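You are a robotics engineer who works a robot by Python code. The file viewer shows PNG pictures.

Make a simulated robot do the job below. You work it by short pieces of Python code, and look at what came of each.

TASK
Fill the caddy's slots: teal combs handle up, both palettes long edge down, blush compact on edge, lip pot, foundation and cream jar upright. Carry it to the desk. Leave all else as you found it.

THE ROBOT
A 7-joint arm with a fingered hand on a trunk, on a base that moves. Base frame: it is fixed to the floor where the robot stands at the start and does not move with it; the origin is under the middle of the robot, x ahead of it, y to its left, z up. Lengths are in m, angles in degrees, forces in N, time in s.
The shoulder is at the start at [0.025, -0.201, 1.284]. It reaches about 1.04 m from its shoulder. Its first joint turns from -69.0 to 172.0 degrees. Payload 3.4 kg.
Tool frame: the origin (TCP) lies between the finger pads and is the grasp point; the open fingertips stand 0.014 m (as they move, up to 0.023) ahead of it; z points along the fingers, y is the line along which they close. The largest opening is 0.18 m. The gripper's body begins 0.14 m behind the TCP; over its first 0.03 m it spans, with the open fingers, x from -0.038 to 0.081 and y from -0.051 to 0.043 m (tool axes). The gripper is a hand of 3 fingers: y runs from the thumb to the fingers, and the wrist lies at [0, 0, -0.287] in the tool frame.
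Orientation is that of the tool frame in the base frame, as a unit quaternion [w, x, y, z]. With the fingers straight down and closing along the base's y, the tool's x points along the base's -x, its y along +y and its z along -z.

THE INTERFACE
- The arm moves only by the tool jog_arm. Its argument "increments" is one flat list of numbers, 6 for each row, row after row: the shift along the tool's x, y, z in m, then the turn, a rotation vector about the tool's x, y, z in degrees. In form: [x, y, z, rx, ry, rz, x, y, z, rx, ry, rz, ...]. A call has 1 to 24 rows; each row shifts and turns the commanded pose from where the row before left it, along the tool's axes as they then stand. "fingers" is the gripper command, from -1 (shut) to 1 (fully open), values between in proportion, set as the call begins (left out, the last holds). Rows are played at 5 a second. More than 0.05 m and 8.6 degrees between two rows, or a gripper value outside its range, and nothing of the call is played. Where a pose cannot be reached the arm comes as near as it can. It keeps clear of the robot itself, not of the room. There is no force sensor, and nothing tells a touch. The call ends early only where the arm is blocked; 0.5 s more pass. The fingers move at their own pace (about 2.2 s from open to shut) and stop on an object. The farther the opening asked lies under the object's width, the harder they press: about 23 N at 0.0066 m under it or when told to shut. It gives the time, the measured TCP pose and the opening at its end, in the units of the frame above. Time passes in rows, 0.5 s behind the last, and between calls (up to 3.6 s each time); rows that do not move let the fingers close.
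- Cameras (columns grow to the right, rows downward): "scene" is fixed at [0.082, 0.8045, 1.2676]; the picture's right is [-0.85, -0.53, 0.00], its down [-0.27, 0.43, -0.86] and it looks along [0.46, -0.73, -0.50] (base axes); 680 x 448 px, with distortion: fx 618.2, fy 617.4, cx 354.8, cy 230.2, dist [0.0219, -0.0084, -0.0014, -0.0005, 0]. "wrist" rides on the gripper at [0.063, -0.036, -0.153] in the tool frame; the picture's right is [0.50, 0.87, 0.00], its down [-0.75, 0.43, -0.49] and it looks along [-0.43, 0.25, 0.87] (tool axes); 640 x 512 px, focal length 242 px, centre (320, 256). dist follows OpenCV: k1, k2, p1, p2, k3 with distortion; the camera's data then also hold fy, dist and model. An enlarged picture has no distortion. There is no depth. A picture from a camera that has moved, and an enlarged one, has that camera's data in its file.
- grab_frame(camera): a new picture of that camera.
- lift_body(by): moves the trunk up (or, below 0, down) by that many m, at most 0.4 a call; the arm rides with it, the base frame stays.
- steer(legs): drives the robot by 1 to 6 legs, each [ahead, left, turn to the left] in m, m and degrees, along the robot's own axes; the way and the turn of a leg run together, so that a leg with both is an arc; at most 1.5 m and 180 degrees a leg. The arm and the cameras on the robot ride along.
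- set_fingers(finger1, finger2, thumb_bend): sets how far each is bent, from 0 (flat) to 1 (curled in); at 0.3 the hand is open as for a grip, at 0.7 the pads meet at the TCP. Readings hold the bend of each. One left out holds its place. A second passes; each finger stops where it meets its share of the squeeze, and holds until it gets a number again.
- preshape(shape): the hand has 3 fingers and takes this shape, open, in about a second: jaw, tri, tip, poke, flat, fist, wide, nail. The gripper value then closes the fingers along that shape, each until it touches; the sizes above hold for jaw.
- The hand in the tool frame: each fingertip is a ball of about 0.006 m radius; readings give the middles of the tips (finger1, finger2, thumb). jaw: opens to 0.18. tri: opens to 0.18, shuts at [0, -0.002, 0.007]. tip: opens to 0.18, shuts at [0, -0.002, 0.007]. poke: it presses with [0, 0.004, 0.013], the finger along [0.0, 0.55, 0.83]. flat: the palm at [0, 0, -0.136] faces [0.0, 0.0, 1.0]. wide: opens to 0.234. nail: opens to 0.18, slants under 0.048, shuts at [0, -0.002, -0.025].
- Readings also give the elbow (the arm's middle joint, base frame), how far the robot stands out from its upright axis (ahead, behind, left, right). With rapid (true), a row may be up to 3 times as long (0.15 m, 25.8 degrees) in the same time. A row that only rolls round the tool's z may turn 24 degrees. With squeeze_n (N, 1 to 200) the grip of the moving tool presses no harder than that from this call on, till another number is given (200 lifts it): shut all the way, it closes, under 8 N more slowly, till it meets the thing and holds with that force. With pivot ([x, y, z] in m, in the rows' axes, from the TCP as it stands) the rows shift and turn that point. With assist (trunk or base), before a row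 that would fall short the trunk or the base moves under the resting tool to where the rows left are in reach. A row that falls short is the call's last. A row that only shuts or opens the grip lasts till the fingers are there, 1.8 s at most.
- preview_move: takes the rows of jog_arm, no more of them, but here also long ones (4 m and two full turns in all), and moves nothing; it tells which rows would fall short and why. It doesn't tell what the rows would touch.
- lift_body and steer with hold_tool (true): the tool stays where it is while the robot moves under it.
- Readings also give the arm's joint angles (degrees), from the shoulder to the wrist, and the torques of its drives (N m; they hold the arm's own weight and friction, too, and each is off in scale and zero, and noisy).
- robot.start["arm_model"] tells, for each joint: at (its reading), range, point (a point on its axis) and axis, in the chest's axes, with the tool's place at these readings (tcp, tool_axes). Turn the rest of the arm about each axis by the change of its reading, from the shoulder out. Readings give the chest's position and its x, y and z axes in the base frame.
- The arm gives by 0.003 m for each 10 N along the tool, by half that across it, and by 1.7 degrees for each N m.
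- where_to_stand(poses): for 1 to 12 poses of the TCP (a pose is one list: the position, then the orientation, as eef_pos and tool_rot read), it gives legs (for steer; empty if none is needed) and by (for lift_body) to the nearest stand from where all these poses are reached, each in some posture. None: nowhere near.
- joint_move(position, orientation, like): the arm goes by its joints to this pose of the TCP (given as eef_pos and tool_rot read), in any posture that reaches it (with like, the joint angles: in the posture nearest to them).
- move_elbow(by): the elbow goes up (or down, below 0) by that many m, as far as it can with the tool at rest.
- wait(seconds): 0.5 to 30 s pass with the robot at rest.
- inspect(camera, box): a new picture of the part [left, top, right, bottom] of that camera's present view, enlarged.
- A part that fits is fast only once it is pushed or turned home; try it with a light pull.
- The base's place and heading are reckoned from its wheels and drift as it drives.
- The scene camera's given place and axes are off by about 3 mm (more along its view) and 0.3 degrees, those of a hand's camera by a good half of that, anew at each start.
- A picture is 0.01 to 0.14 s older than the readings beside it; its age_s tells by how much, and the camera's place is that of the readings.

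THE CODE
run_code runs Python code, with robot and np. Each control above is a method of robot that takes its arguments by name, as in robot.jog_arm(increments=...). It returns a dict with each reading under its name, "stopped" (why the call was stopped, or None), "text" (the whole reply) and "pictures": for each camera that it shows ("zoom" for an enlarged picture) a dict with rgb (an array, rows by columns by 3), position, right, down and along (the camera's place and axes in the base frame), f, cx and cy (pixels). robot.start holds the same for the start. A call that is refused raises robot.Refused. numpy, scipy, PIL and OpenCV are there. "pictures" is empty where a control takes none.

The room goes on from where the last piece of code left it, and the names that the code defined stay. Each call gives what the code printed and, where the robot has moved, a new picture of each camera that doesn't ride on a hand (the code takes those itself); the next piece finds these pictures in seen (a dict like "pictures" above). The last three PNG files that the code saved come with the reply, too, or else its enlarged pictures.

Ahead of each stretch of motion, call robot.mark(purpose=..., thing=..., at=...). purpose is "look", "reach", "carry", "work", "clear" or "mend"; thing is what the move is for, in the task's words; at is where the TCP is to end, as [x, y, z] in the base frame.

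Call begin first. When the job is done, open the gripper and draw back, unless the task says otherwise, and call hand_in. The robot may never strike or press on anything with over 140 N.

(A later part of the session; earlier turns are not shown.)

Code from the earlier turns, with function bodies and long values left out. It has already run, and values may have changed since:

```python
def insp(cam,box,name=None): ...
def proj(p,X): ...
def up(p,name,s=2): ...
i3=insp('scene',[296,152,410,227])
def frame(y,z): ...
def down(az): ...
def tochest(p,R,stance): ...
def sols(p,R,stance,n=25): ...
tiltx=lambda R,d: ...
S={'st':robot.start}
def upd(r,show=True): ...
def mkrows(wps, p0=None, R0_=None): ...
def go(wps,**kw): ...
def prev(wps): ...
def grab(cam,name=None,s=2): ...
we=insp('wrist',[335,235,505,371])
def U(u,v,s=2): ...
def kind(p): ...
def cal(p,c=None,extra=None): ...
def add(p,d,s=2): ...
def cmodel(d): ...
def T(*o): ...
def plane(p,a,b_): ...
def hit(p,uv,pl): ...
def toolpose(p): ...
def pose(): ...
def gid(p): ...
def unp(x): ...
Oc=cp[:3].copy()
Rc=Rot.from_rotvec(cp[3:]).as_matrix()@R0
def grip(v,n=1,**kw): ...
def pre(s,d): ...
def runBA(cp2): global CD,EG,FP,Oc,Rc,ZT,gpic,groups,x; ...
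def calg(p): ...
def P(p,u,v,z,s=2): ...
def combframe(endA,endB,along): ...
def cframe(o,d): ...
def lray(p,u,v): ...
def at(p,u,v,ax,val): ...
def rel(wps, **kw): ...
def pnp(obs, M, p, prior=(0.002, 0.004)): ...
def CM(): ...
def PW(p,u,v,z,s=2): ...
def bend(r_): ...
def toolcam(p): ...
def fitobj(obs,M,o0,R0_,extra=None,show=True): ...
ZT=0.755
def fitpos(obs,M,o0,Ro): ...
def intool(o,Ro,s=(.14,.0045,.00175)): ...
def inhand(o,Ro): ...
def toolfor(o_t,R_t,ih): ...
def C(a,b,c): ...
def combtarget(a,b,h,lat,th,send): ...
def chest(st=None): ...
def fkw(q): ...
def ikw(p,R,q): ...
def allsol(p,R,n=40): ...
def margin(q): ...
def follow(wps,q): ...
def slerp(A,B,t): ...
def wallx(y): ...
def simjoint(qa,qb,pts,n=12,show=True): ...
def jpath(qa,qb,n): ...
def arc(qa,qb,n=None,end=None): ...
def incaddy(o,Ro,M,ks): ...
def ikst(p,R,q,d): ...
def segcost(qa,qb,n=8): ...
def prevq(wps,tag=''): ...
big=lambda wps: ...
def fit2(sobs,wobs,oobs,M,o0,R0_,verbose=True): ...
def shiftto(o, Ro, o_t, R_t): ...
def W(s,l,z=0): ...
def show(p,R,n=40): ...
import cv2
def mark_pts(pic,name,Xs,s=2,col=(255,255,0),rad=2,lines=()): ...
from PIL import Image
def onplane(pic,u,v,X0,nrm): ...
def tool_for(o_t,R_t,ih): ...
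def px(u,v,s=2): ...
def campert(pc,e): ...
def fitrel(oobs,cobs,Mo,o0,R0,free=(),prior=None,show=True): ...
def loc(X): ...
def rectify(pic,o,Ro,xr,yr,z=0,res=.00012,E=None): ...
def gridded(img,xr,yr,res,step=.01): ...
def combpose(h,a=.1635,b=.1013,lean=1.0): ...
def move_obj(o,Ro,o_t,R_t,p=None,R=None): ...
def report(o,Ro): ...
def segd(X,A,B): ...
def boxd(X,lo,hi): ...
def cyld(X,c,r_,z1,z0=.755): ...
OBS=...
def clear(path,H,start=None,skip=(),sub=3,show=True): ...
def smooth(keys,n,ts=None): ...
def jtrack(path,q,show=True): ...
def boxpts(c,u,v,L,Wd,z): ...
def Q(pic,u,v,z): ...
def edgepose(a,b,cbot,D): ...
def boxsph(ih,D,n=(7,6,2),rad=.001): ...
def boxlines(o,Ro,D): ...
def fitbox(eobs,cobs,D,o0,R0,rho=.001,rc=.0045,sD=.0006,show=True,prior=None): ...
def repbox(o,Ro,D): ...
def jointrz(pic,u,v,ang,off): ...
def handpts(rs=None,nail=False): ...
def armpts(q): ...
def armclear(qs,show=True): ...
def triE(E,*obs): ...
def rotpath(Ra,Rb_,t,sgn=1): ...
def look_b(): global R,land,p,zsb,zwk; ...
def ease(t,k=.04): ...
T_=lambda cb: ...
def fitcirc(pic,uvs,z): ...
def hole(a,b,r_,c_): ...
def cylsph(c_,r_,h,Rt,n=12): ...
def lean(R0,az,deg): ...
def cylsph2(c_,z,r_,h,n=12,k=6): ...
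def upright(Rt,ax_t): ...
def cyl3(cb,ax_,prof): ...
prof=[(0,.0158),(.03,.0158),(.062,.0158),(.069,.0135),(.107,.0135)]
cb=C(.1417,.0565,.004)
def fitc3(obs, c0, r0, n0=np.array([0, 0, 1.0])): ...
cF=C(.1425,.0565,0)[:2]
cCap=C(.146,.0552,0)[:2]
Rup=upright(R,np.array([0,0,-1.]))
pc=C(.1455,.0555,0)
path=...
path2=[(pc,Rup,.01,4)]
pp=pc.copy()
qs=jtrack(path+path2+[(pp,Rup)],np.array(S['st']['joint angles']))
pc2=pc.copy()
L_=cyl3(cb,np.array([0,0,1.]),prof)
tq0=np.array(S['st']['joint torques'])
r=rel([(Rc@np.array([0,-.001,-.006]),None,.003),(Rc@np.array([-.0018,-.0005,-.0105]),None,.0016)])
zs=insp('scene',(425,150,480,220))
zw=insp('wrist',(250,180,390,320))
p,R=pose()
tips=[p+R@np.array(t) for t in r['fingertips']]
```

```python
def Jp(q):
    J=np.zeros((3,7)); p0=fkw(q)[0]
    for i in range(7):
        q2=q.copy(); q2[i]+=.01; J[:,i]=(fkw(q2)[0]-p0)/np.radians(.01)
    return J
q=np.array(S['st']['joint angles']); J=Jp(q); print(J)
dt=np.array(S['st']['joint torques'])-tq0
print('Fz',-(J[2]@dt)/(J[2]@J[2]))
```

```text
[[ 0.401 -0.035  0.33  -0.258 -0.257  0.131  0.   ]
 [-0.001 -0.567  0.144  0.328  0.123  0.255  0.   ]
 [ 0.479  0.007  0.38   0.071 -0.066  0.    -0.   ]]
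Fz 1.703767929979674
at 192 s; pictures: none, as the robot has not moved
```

```python
r=rel([((0,0,-.0035),None,.0012)])
dt=np.array(r['joint torques'])-tq0; print(r['fingertips'],dt,'Fz',-(J[2]@dt)/(J[2]@J[2]))
zs2=insp('scene',(425,150,480,220)); zw2=insp('wrist',(250,180,390,320))
p,R=pose(); tips=[p+R@np.array(t) for t in r['fingertips']]; print([loc(t)*1000 for t in tips])
mark_pts(zs2,'z0.png',tips,s=2,lines=L_); mark_pts(zw2,'z1.png',tips,s=2,lines=L_)
```

```text
t 192.5 stop None pos [0.4052, 0.0065, 0.8802] w 0.0 bend [0.71, 0.7, 0.71] q [75.9, 56.6, -90.3, 118.2, 76.2, -82.7, -50.2]
  err mm [0.098 0.001 0.414] deg [ 0.097 -0.02   0.054]
[[0.0029, 0.0053, 0.0069], [-0.0053, 0.0033, 0.0071], [0.0009, -0.0019, 0.0061]] [-2.7   0.19 -2.07 -0.89  0.07 -0.11 -0.03] Fz 5.59840430187811
[array([139.671,  51.23 , 115.333]), array([138.821,  59.627, 115.148]), array([145.793,  55.515, 116.129])]
at 192 s; pictures: scene, z0.png, z1.png
```

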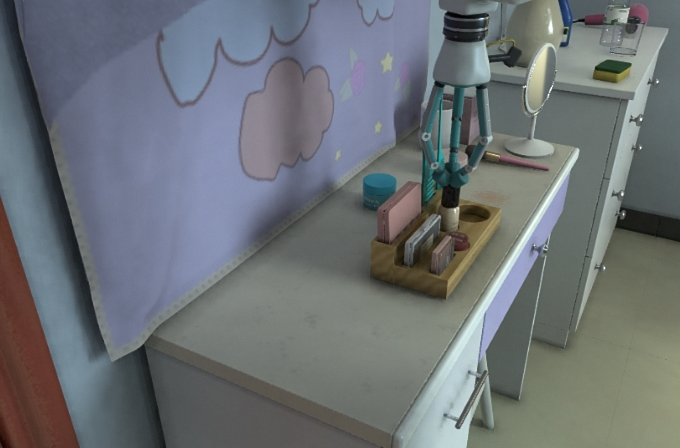

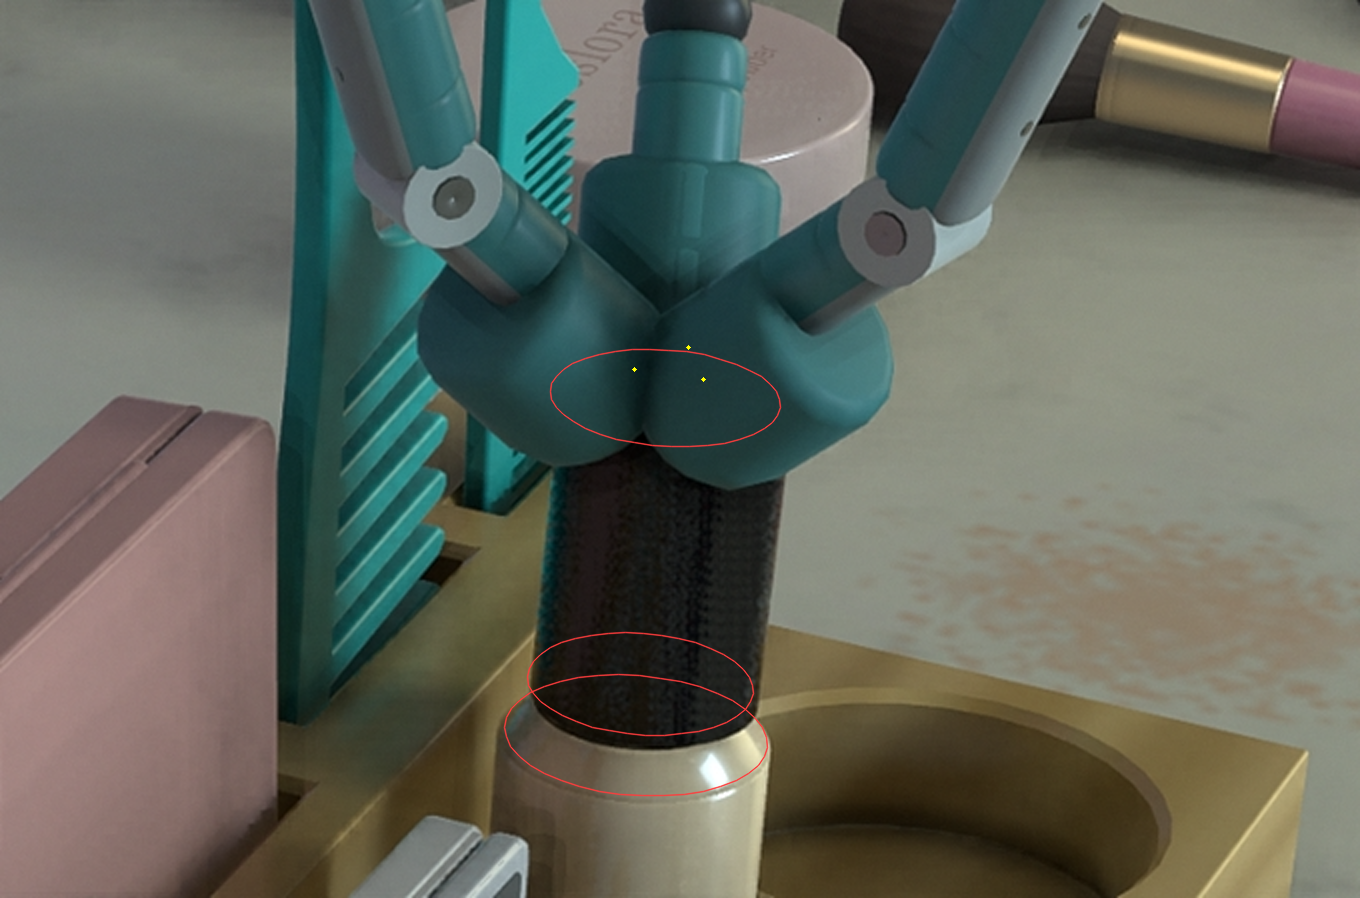

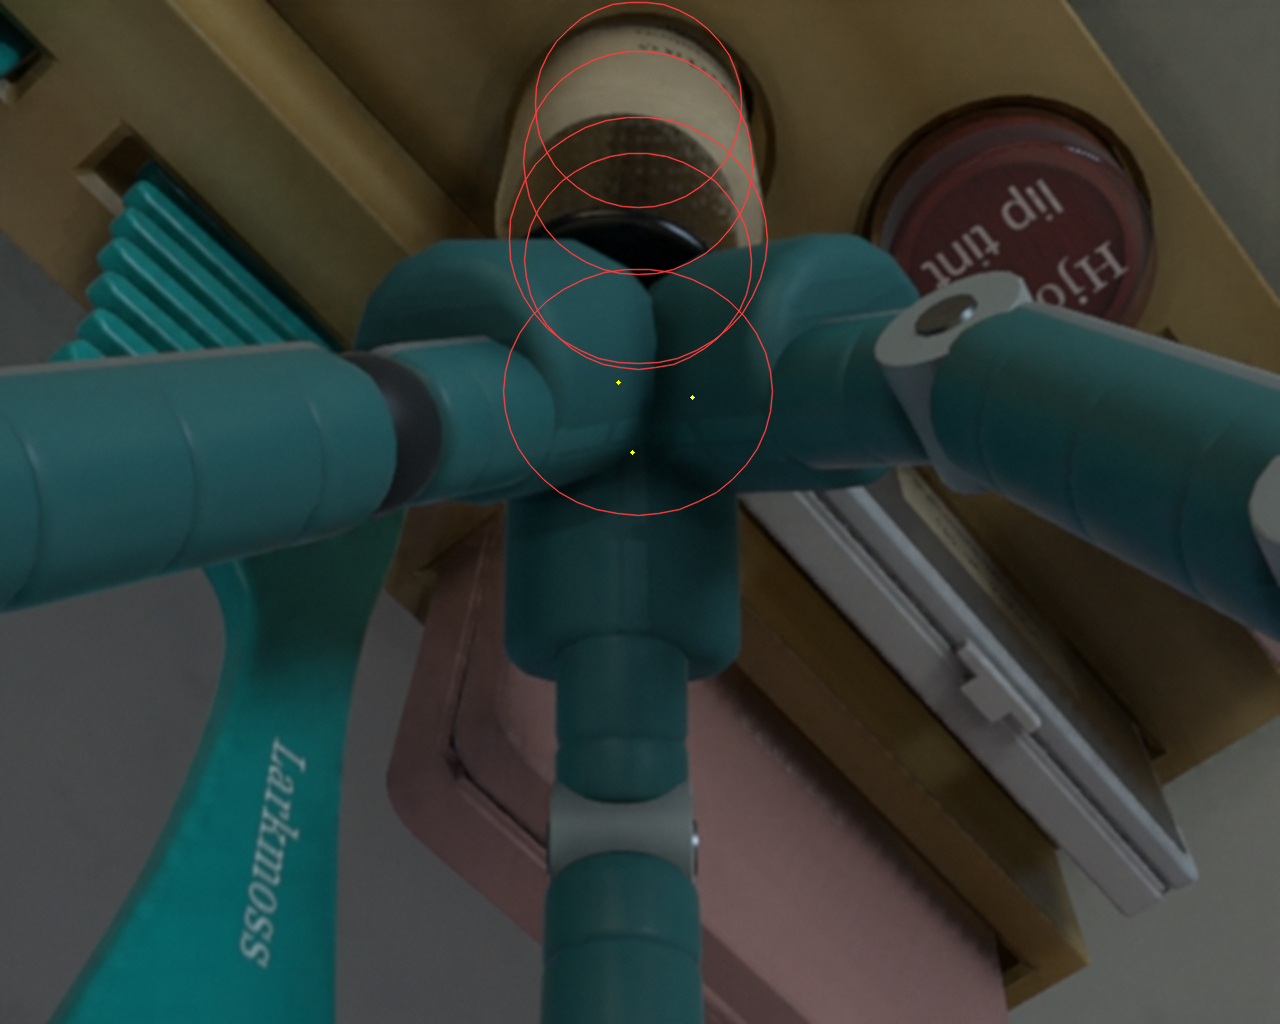

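```python
r=rel([(Rc@np.array([-.002,.001,-.002]),None,.001)])
dt=np.array(r['joint torques'])-tq0; print(r['fingertips'],dt,'Fz',-(J[2]@dt)/(J[2]@J[2]))
zs3=insp('scene',(425,150,480,220)); zw3=insp('wrist',(250,180,390,320))
p,R=pose(); tips=[p+R@np.array(t) for t in r['fingertips']]; print([loc(t)*1000 for t in tips])
mark_pts(zs3,'z0.png',tips,s=2,lines=L_); mark_pts(zw3,'z1.png',tips,s=2,lines=L_+[hole(.1417,.0565,.0175,.0315),hole(.0969,.0257,.0195,.0315)])
```

```text
t 193.2 stop None pos [0.4067, 0.0087, 0.8799] w 0.0 bend [0.71, 0.7, 0.71] q [75.8, 56.4, -90.2, 118.0, 76.2, -82.6, -50.2]
  err mm [1.041 0.303 2.33 ] deg [ 0.122 -0.136  0.043]
[[0.0029, 0.0053, 0.0069], [-0.0047, 0.002, 0.0065], [0.0009, -0.0019, 0.0061]] [-4.3  -0.15 -3.75 -1.42  0.15 -0.07  0.06] Fz 9.381456694764173
[array([137.229,  53.352, 115.667]), array([137.799,  61.617, 116.102]), array([143.348,  57.641, 116.464])]
at 193 s; pictures: scene, z0.png, z1.png
```

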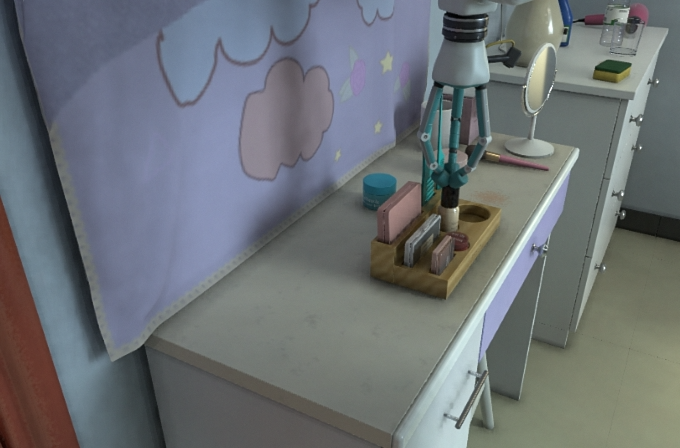

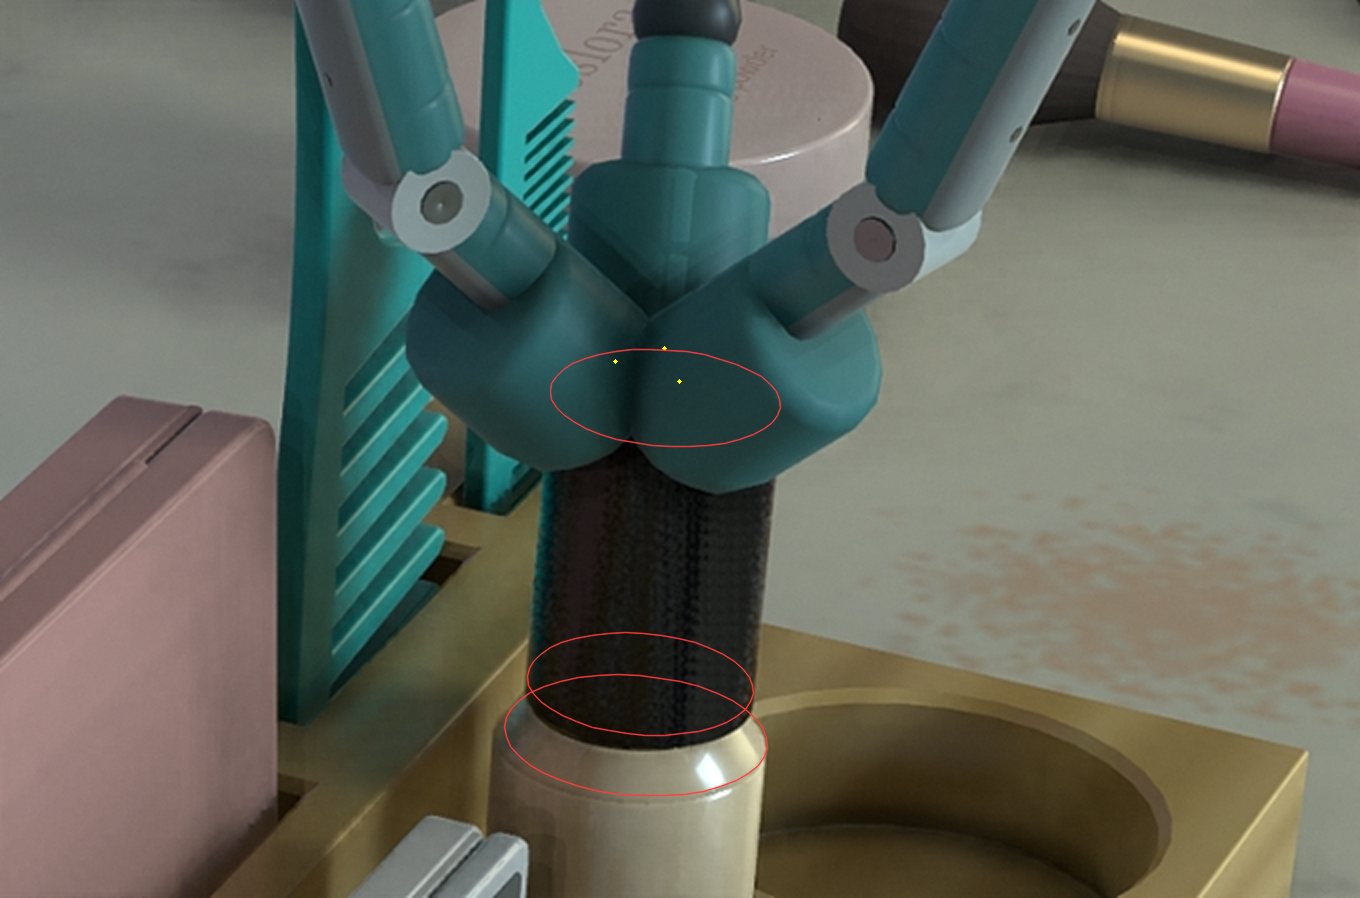

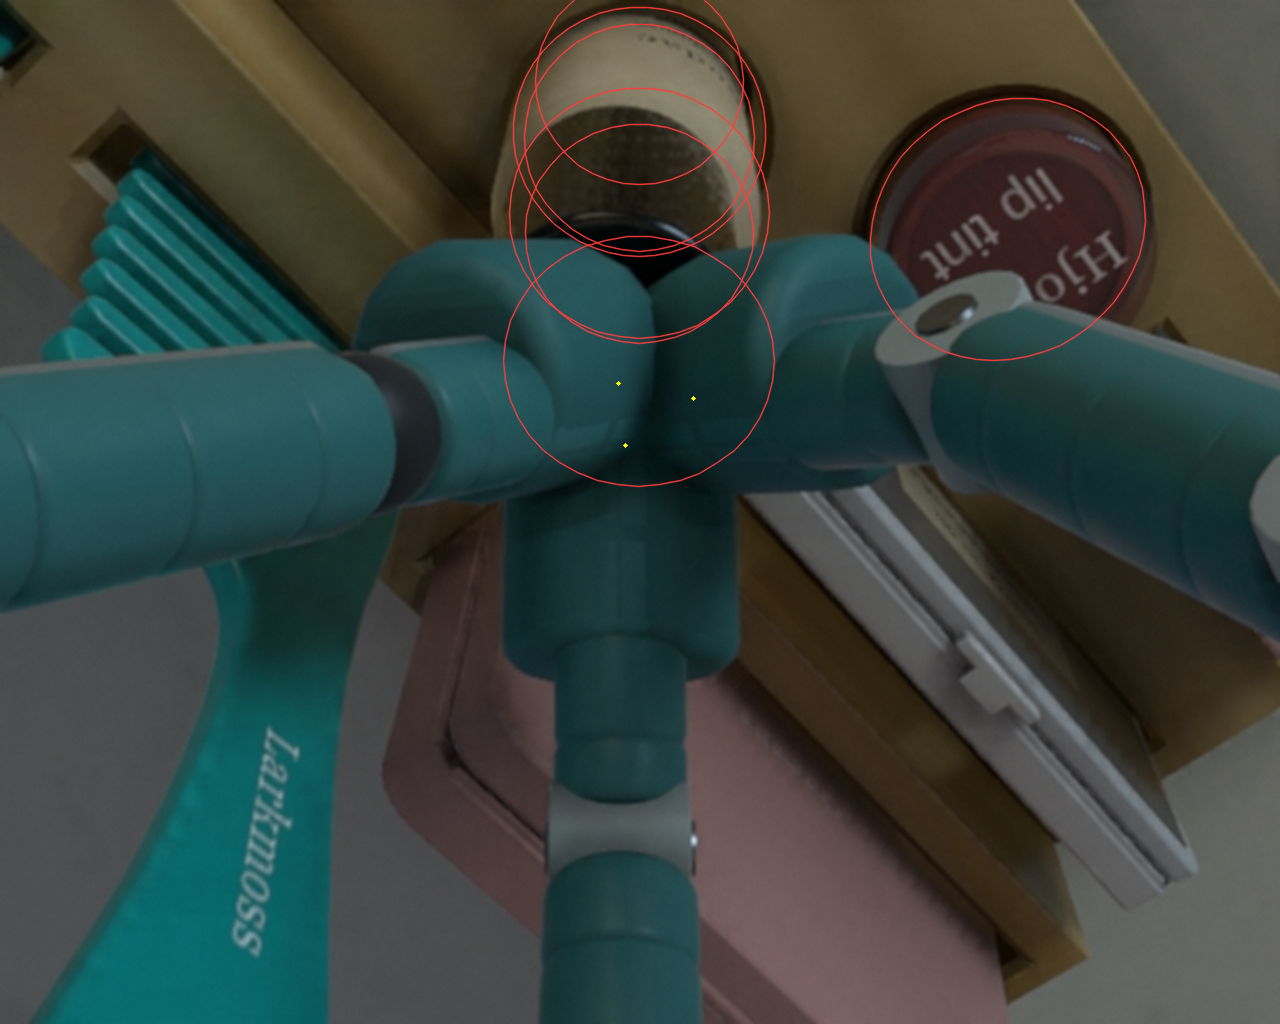

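```python
p,R=pose()
robot.mark(purpose='clear',thing='foundation',at=[float(x) for x in p+np.array([0,0,.04])])
r=rel([((0,0,.008),None,.004),((0,0,.04),None,.016)])
zs4=insp('scene',(425,150,480,220)); zw4=insp('wrist',(250,150,390,290))
mark_pts(zs4,'z0.png',[],s=2,lines=L_); mark_pts(zw4,'z1.png',[],s=2,lines=L_+[hole(.1417,.0565,.0175,.0315),hole(.0969,.0257,.0195,.0315)])
zj=insp('scene',(350,165,410,220)); up(zj,'z2.png',2)
```

```text
t 195.0 stop None pos [0.408, 0.0095, 0.9151] w 0.0 bend [0.71, 0.7, 0.71] q [79.9, 57.0, -89.6, 119.8, 80.1, -85.5, -49.5]
  err mm [-0.214  0.363 -6.424] deg [-0.163  0.205 -0.132]
at 195 s; pictures: scene, z0.png, z1.png, z2.png
```

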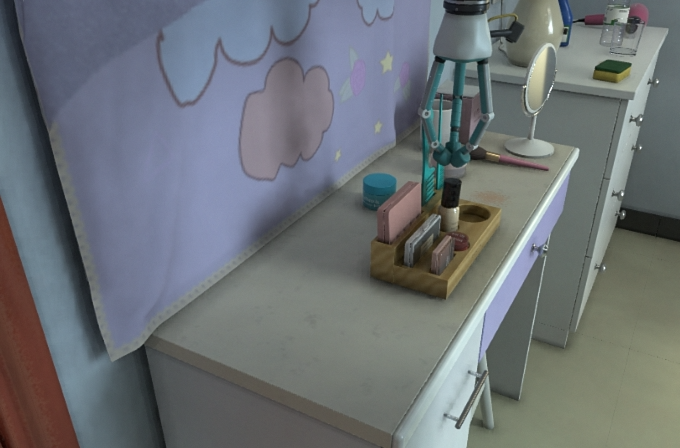

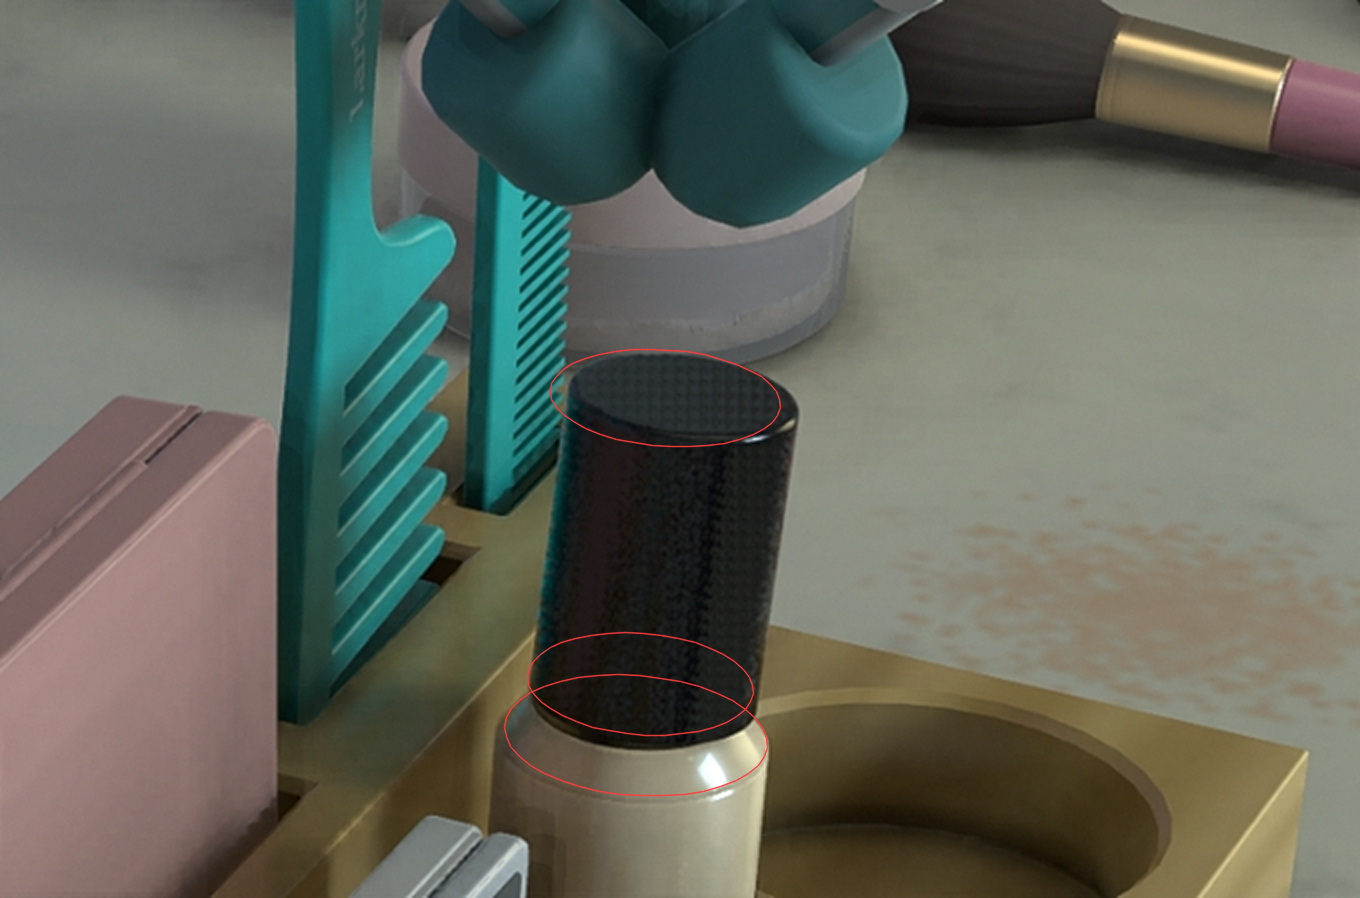

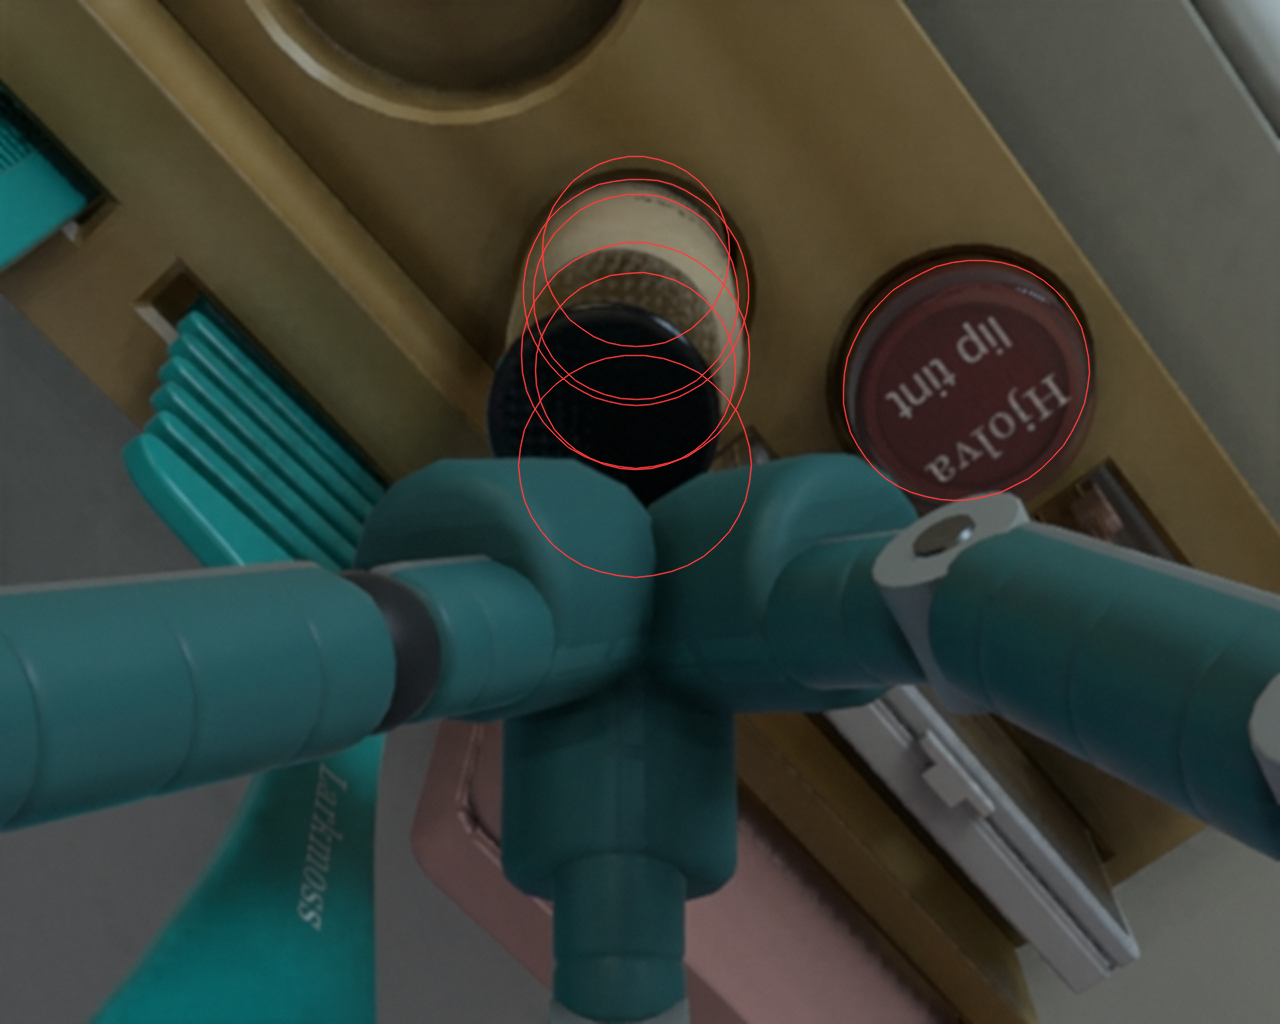

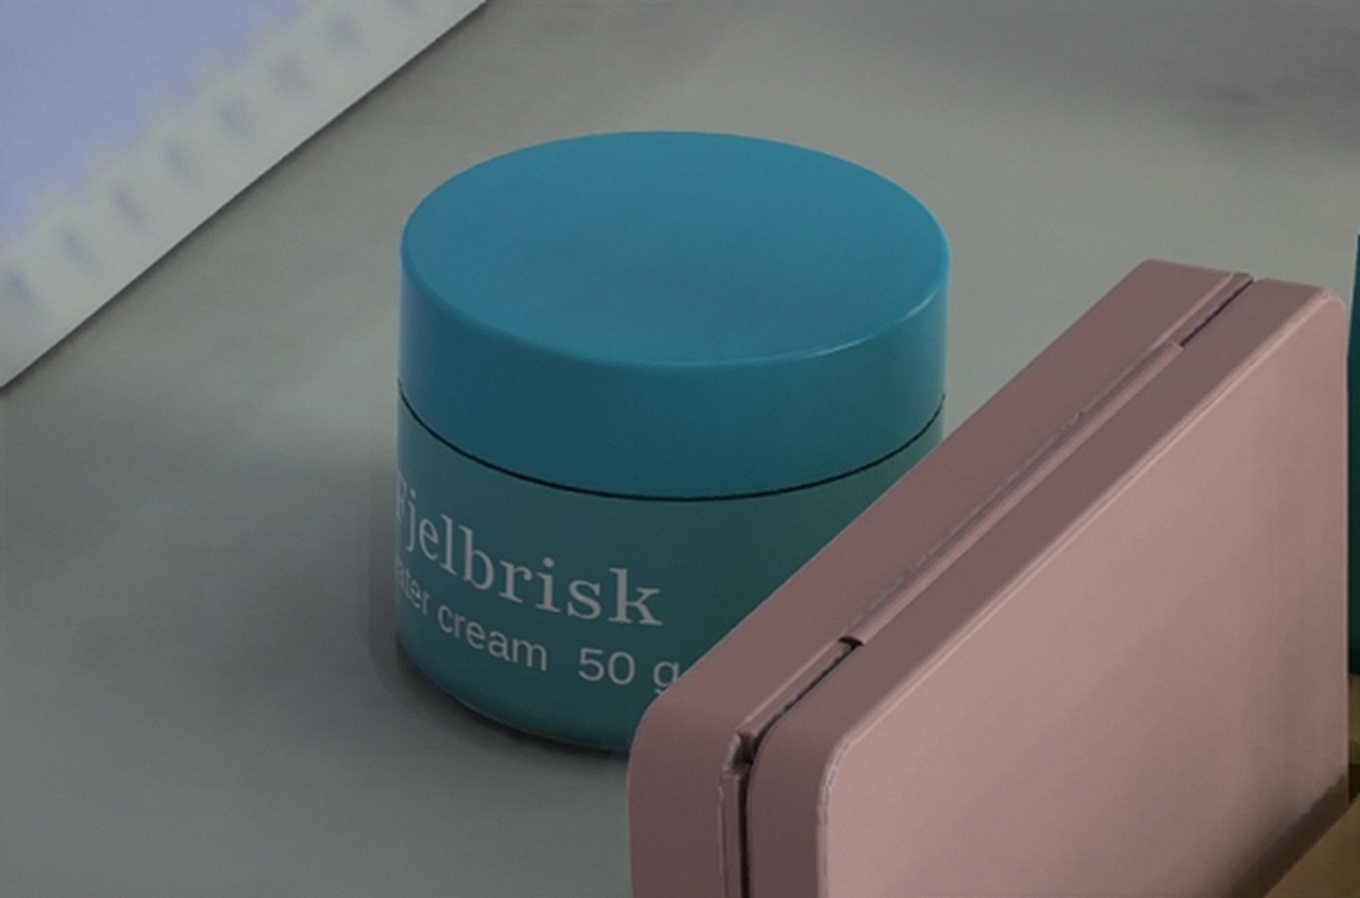

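```python
pics={k:v for k,v in globals().items() if isinstance(v,dict) and 'rgb' in v}
print(len(pics))
print([ (k,int(v['f'])) for k,v in pics.items()])
up(robot.start['pictures']['scene'],'z0.png',2)
```

```text
77
[('w0', 242), ('s0', 618), ('z1', 1732), ('z2', 2772), ('z3', 2772), ('z', 688), ('z4', 1849), ('z5', 563), ('z6', 495), ('c2', 3690), ('c3', 3693), ('a', 799), ('b', 1917), ('h2', 2772), ('h3', 1239), ('i1', 3694), ('i2', 3694), ('i3', 3690), ('w1', 242), ('w2', 242), ('wa', 774), ('wb', 774), ('wc', 968), ('wd', 815), ('we', 911), ('sp', 3698), ('ha', 2136), ('hb', 860), ('hc', 860), ('w', 242), ('w3', 242), ('w3a', 774), ('w3b', 645), ('h3a', 2474), ('w3c', 860), ('w3d', 860), ('w4', 242), ('w5', 242), ('w6', 242), ('k1', 476), ('k2', 619), ('k3', 2134), ('k4', 2133), ('k5', 1032), ('w7', 242), ('w8', 242), ('t2', 7706), ('tc', 860), ('a2', 1549), ('b2', 5239), ('ps', 618), ('d_', 450), ('pw', 242), ('pz', 1239), ('pzc', 1239), ('pzs', 1850), ('zs', 3963), ('zw', 885), ('zs1', 2918), ('zs2', 3963), ('zw1', 652), ('zw2', 885), ('zw3', 885), ('zp', 3830), ('zwk', 476), ('zsk', 2640), ('zw1b', 774), ('zn', 2808), ('zb', 619), ('zsb', 3699), ('zwk2', 854), ('zsb2', 3699), ('zs0', 5040), ('zs3', 3963), ('zs4', 3963), ('zw4', 885), ('zj', 5040)]
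at 195 s; pictures: z0.png
```

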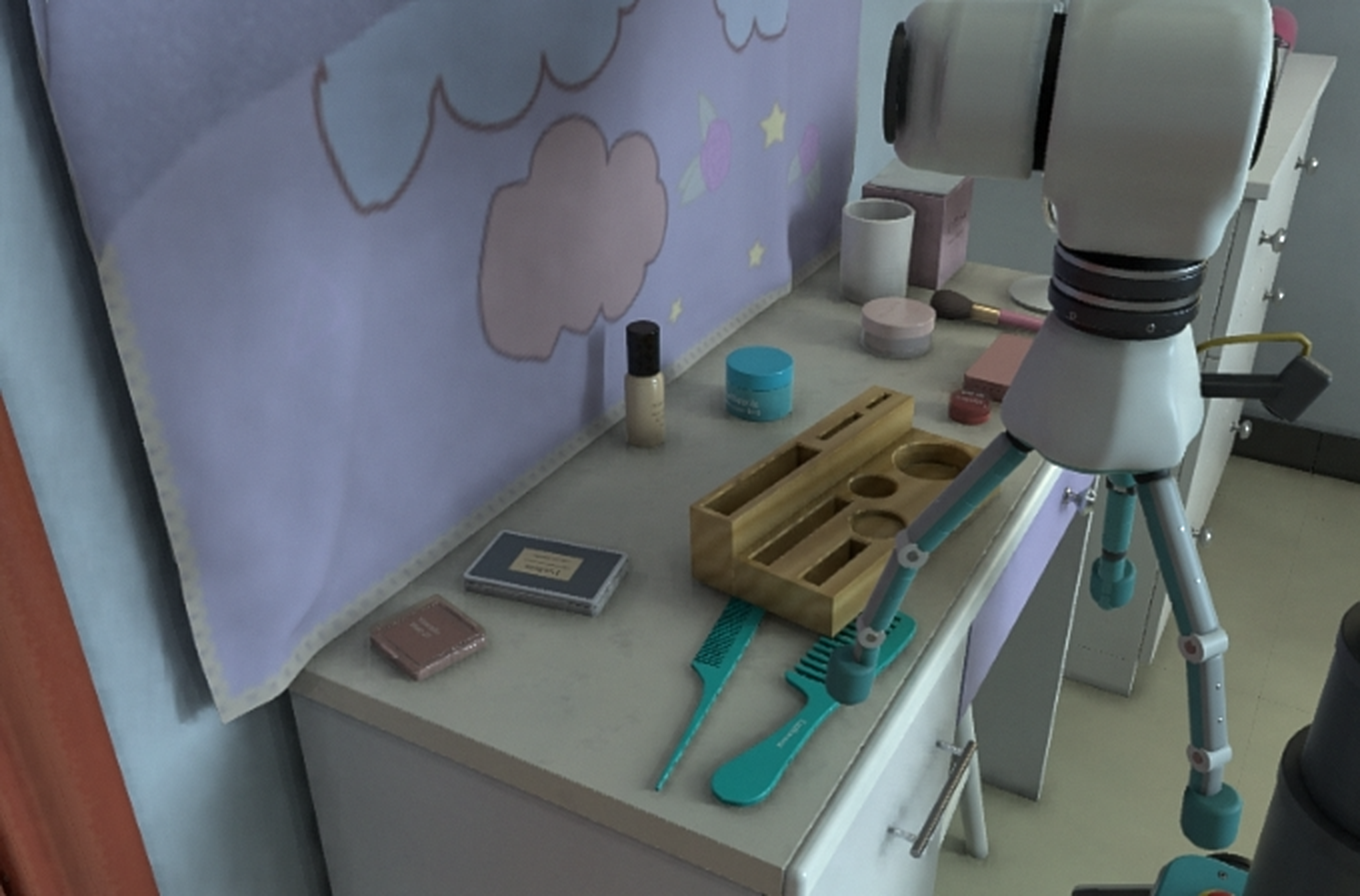

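```python
X0=Q(robot.start['pictures']['scene'],647,436,ZT); print(X0)
Xm=X0+np.array([0,0,.08])
out=[]
for k,v in pics.items():
    try:
        uv=proj(cal(v),Xm)[0]; d=(Xm-np.array(v['position']))@np.array(v['along'])
        h,w_=v['rgb'].shape[:2]
        if d>0 and 0<uv[0]<w_ and 0<uv[1]<h: out.append((k,kind(v),round(v['f']/d/1000,1),np.round(uv)))
    except Exception as e: print(k,e)
print(out)
```

```text
[0.625 0.038 0.755]
[('s0', 's', np.float64(0.6), array([322., 176.])), ('z1', 's', np.float64(1.7), array([66., 16.])), ('i3', 's', np.float64(3.6), array([156., 142.])), ('w2', 'w', np.float64(0.9), array([465., 318.])), ('we', 'w', np.float64(3.4), array([489., 311.])), ('w', 'w', np.float64(0.9), array([178., 355.])), ('w3', 'w', np.float64(1.3), array([541., 418.])), ('w4', 'w', np.float64(1.3), array([541., 418.])), ('w5', 'w', np.float64(1.3), array([538., 386.])), ('w6', 'w', np.float64(0.7), array([337., 429.])), ('ps', 's', np.float64(0.6), array([322., 176.])), ('d_', 'w', np.float64(1.5), array([45., 65.])), ('pw', 'w', np.float64(1.1), array([313., 200.]))]
at 195 s; pictures: none, as the robot has not moved
```

```python
mark_pts(i3,'z0.png',[],s=2,lines=cyl3(X0,np.array([0,0,1.]),prof)); mark_pts(we,'z1.png',[],s=2,lines=cyl3(X0,np.array([0,0,1.]),prof))
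```

```text
at 195 s; pictures: z0.png, z1.png
```

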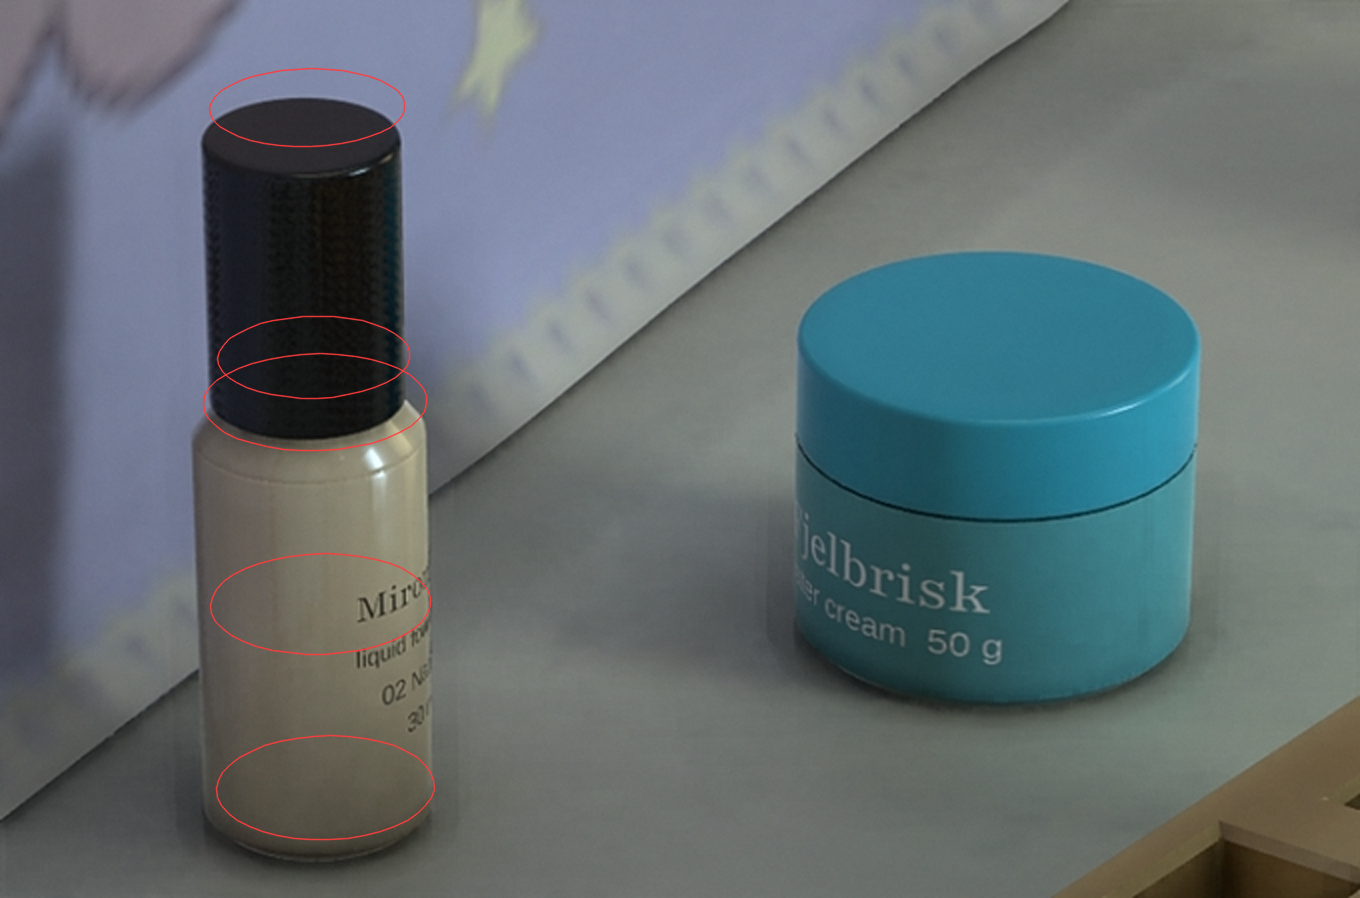

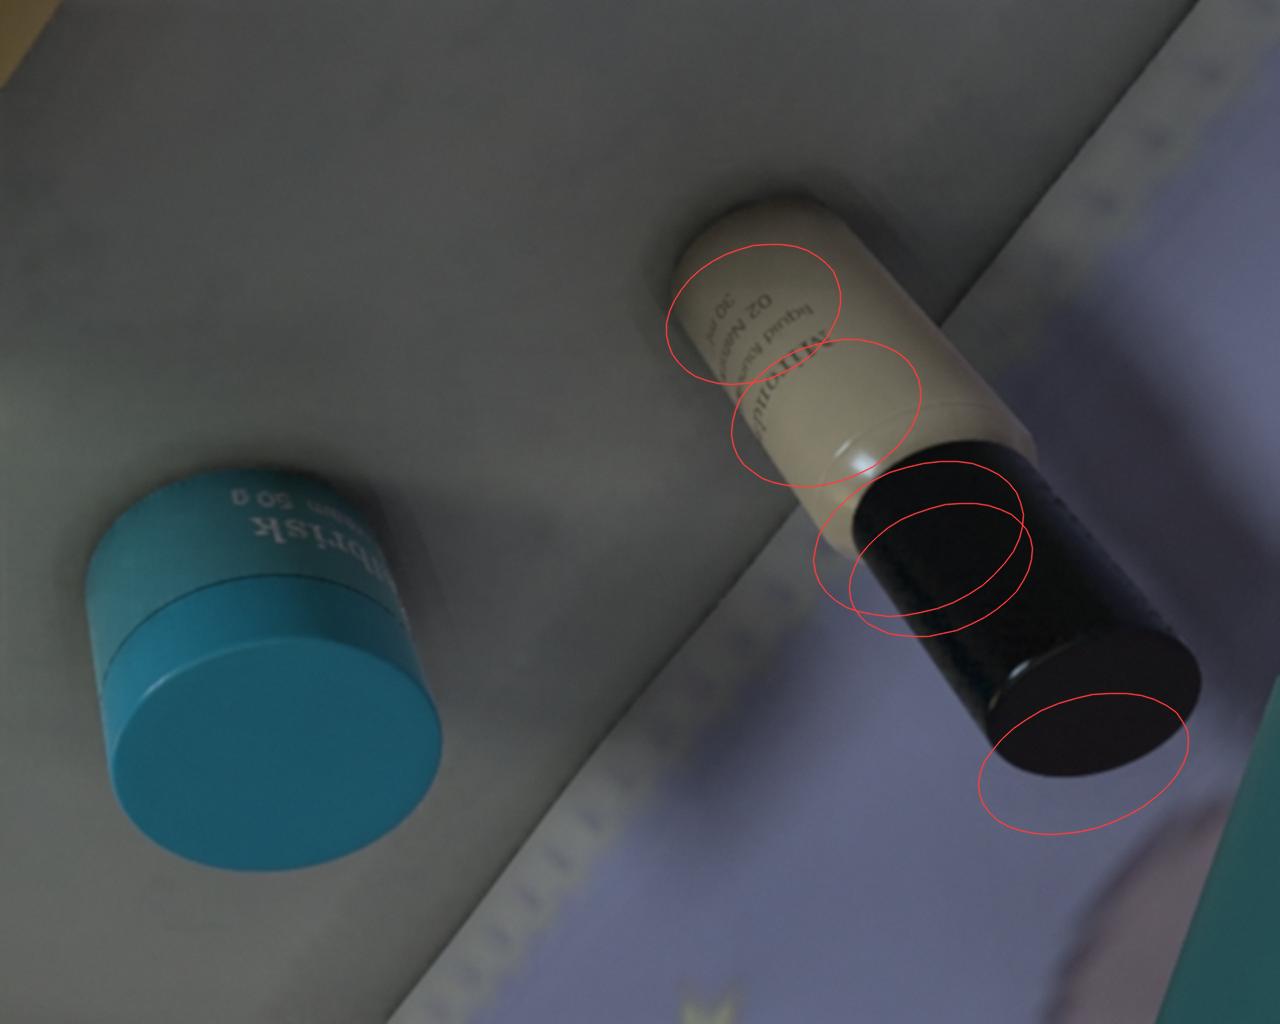

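```python
def crop(pic,name,box,s,gam=.7):
    im=pic['rgb'][box[1]:box[3],box[0]:box[2]].astype(np.float32)/255
    im=cv2.resize(im**gam,None,fx=s,fy=s,interpolation=cv2.INTER_CUBIC)
    Image.fromarray((np.clip(im,0,1)*255).astype(np.uint8)).save(name)
crop(i3,'z0.png',(80,170,230,260),8)
crop(zs4,'z1.png',(235,325,395,420),8)
zw5=insp('wrist',(285,170,355,240)); crop(zw5,'z2.png',(0,0,640,512),2,.55)
```

```text
at 195 s; pictures: z0.png, z1.png, z2.png
```

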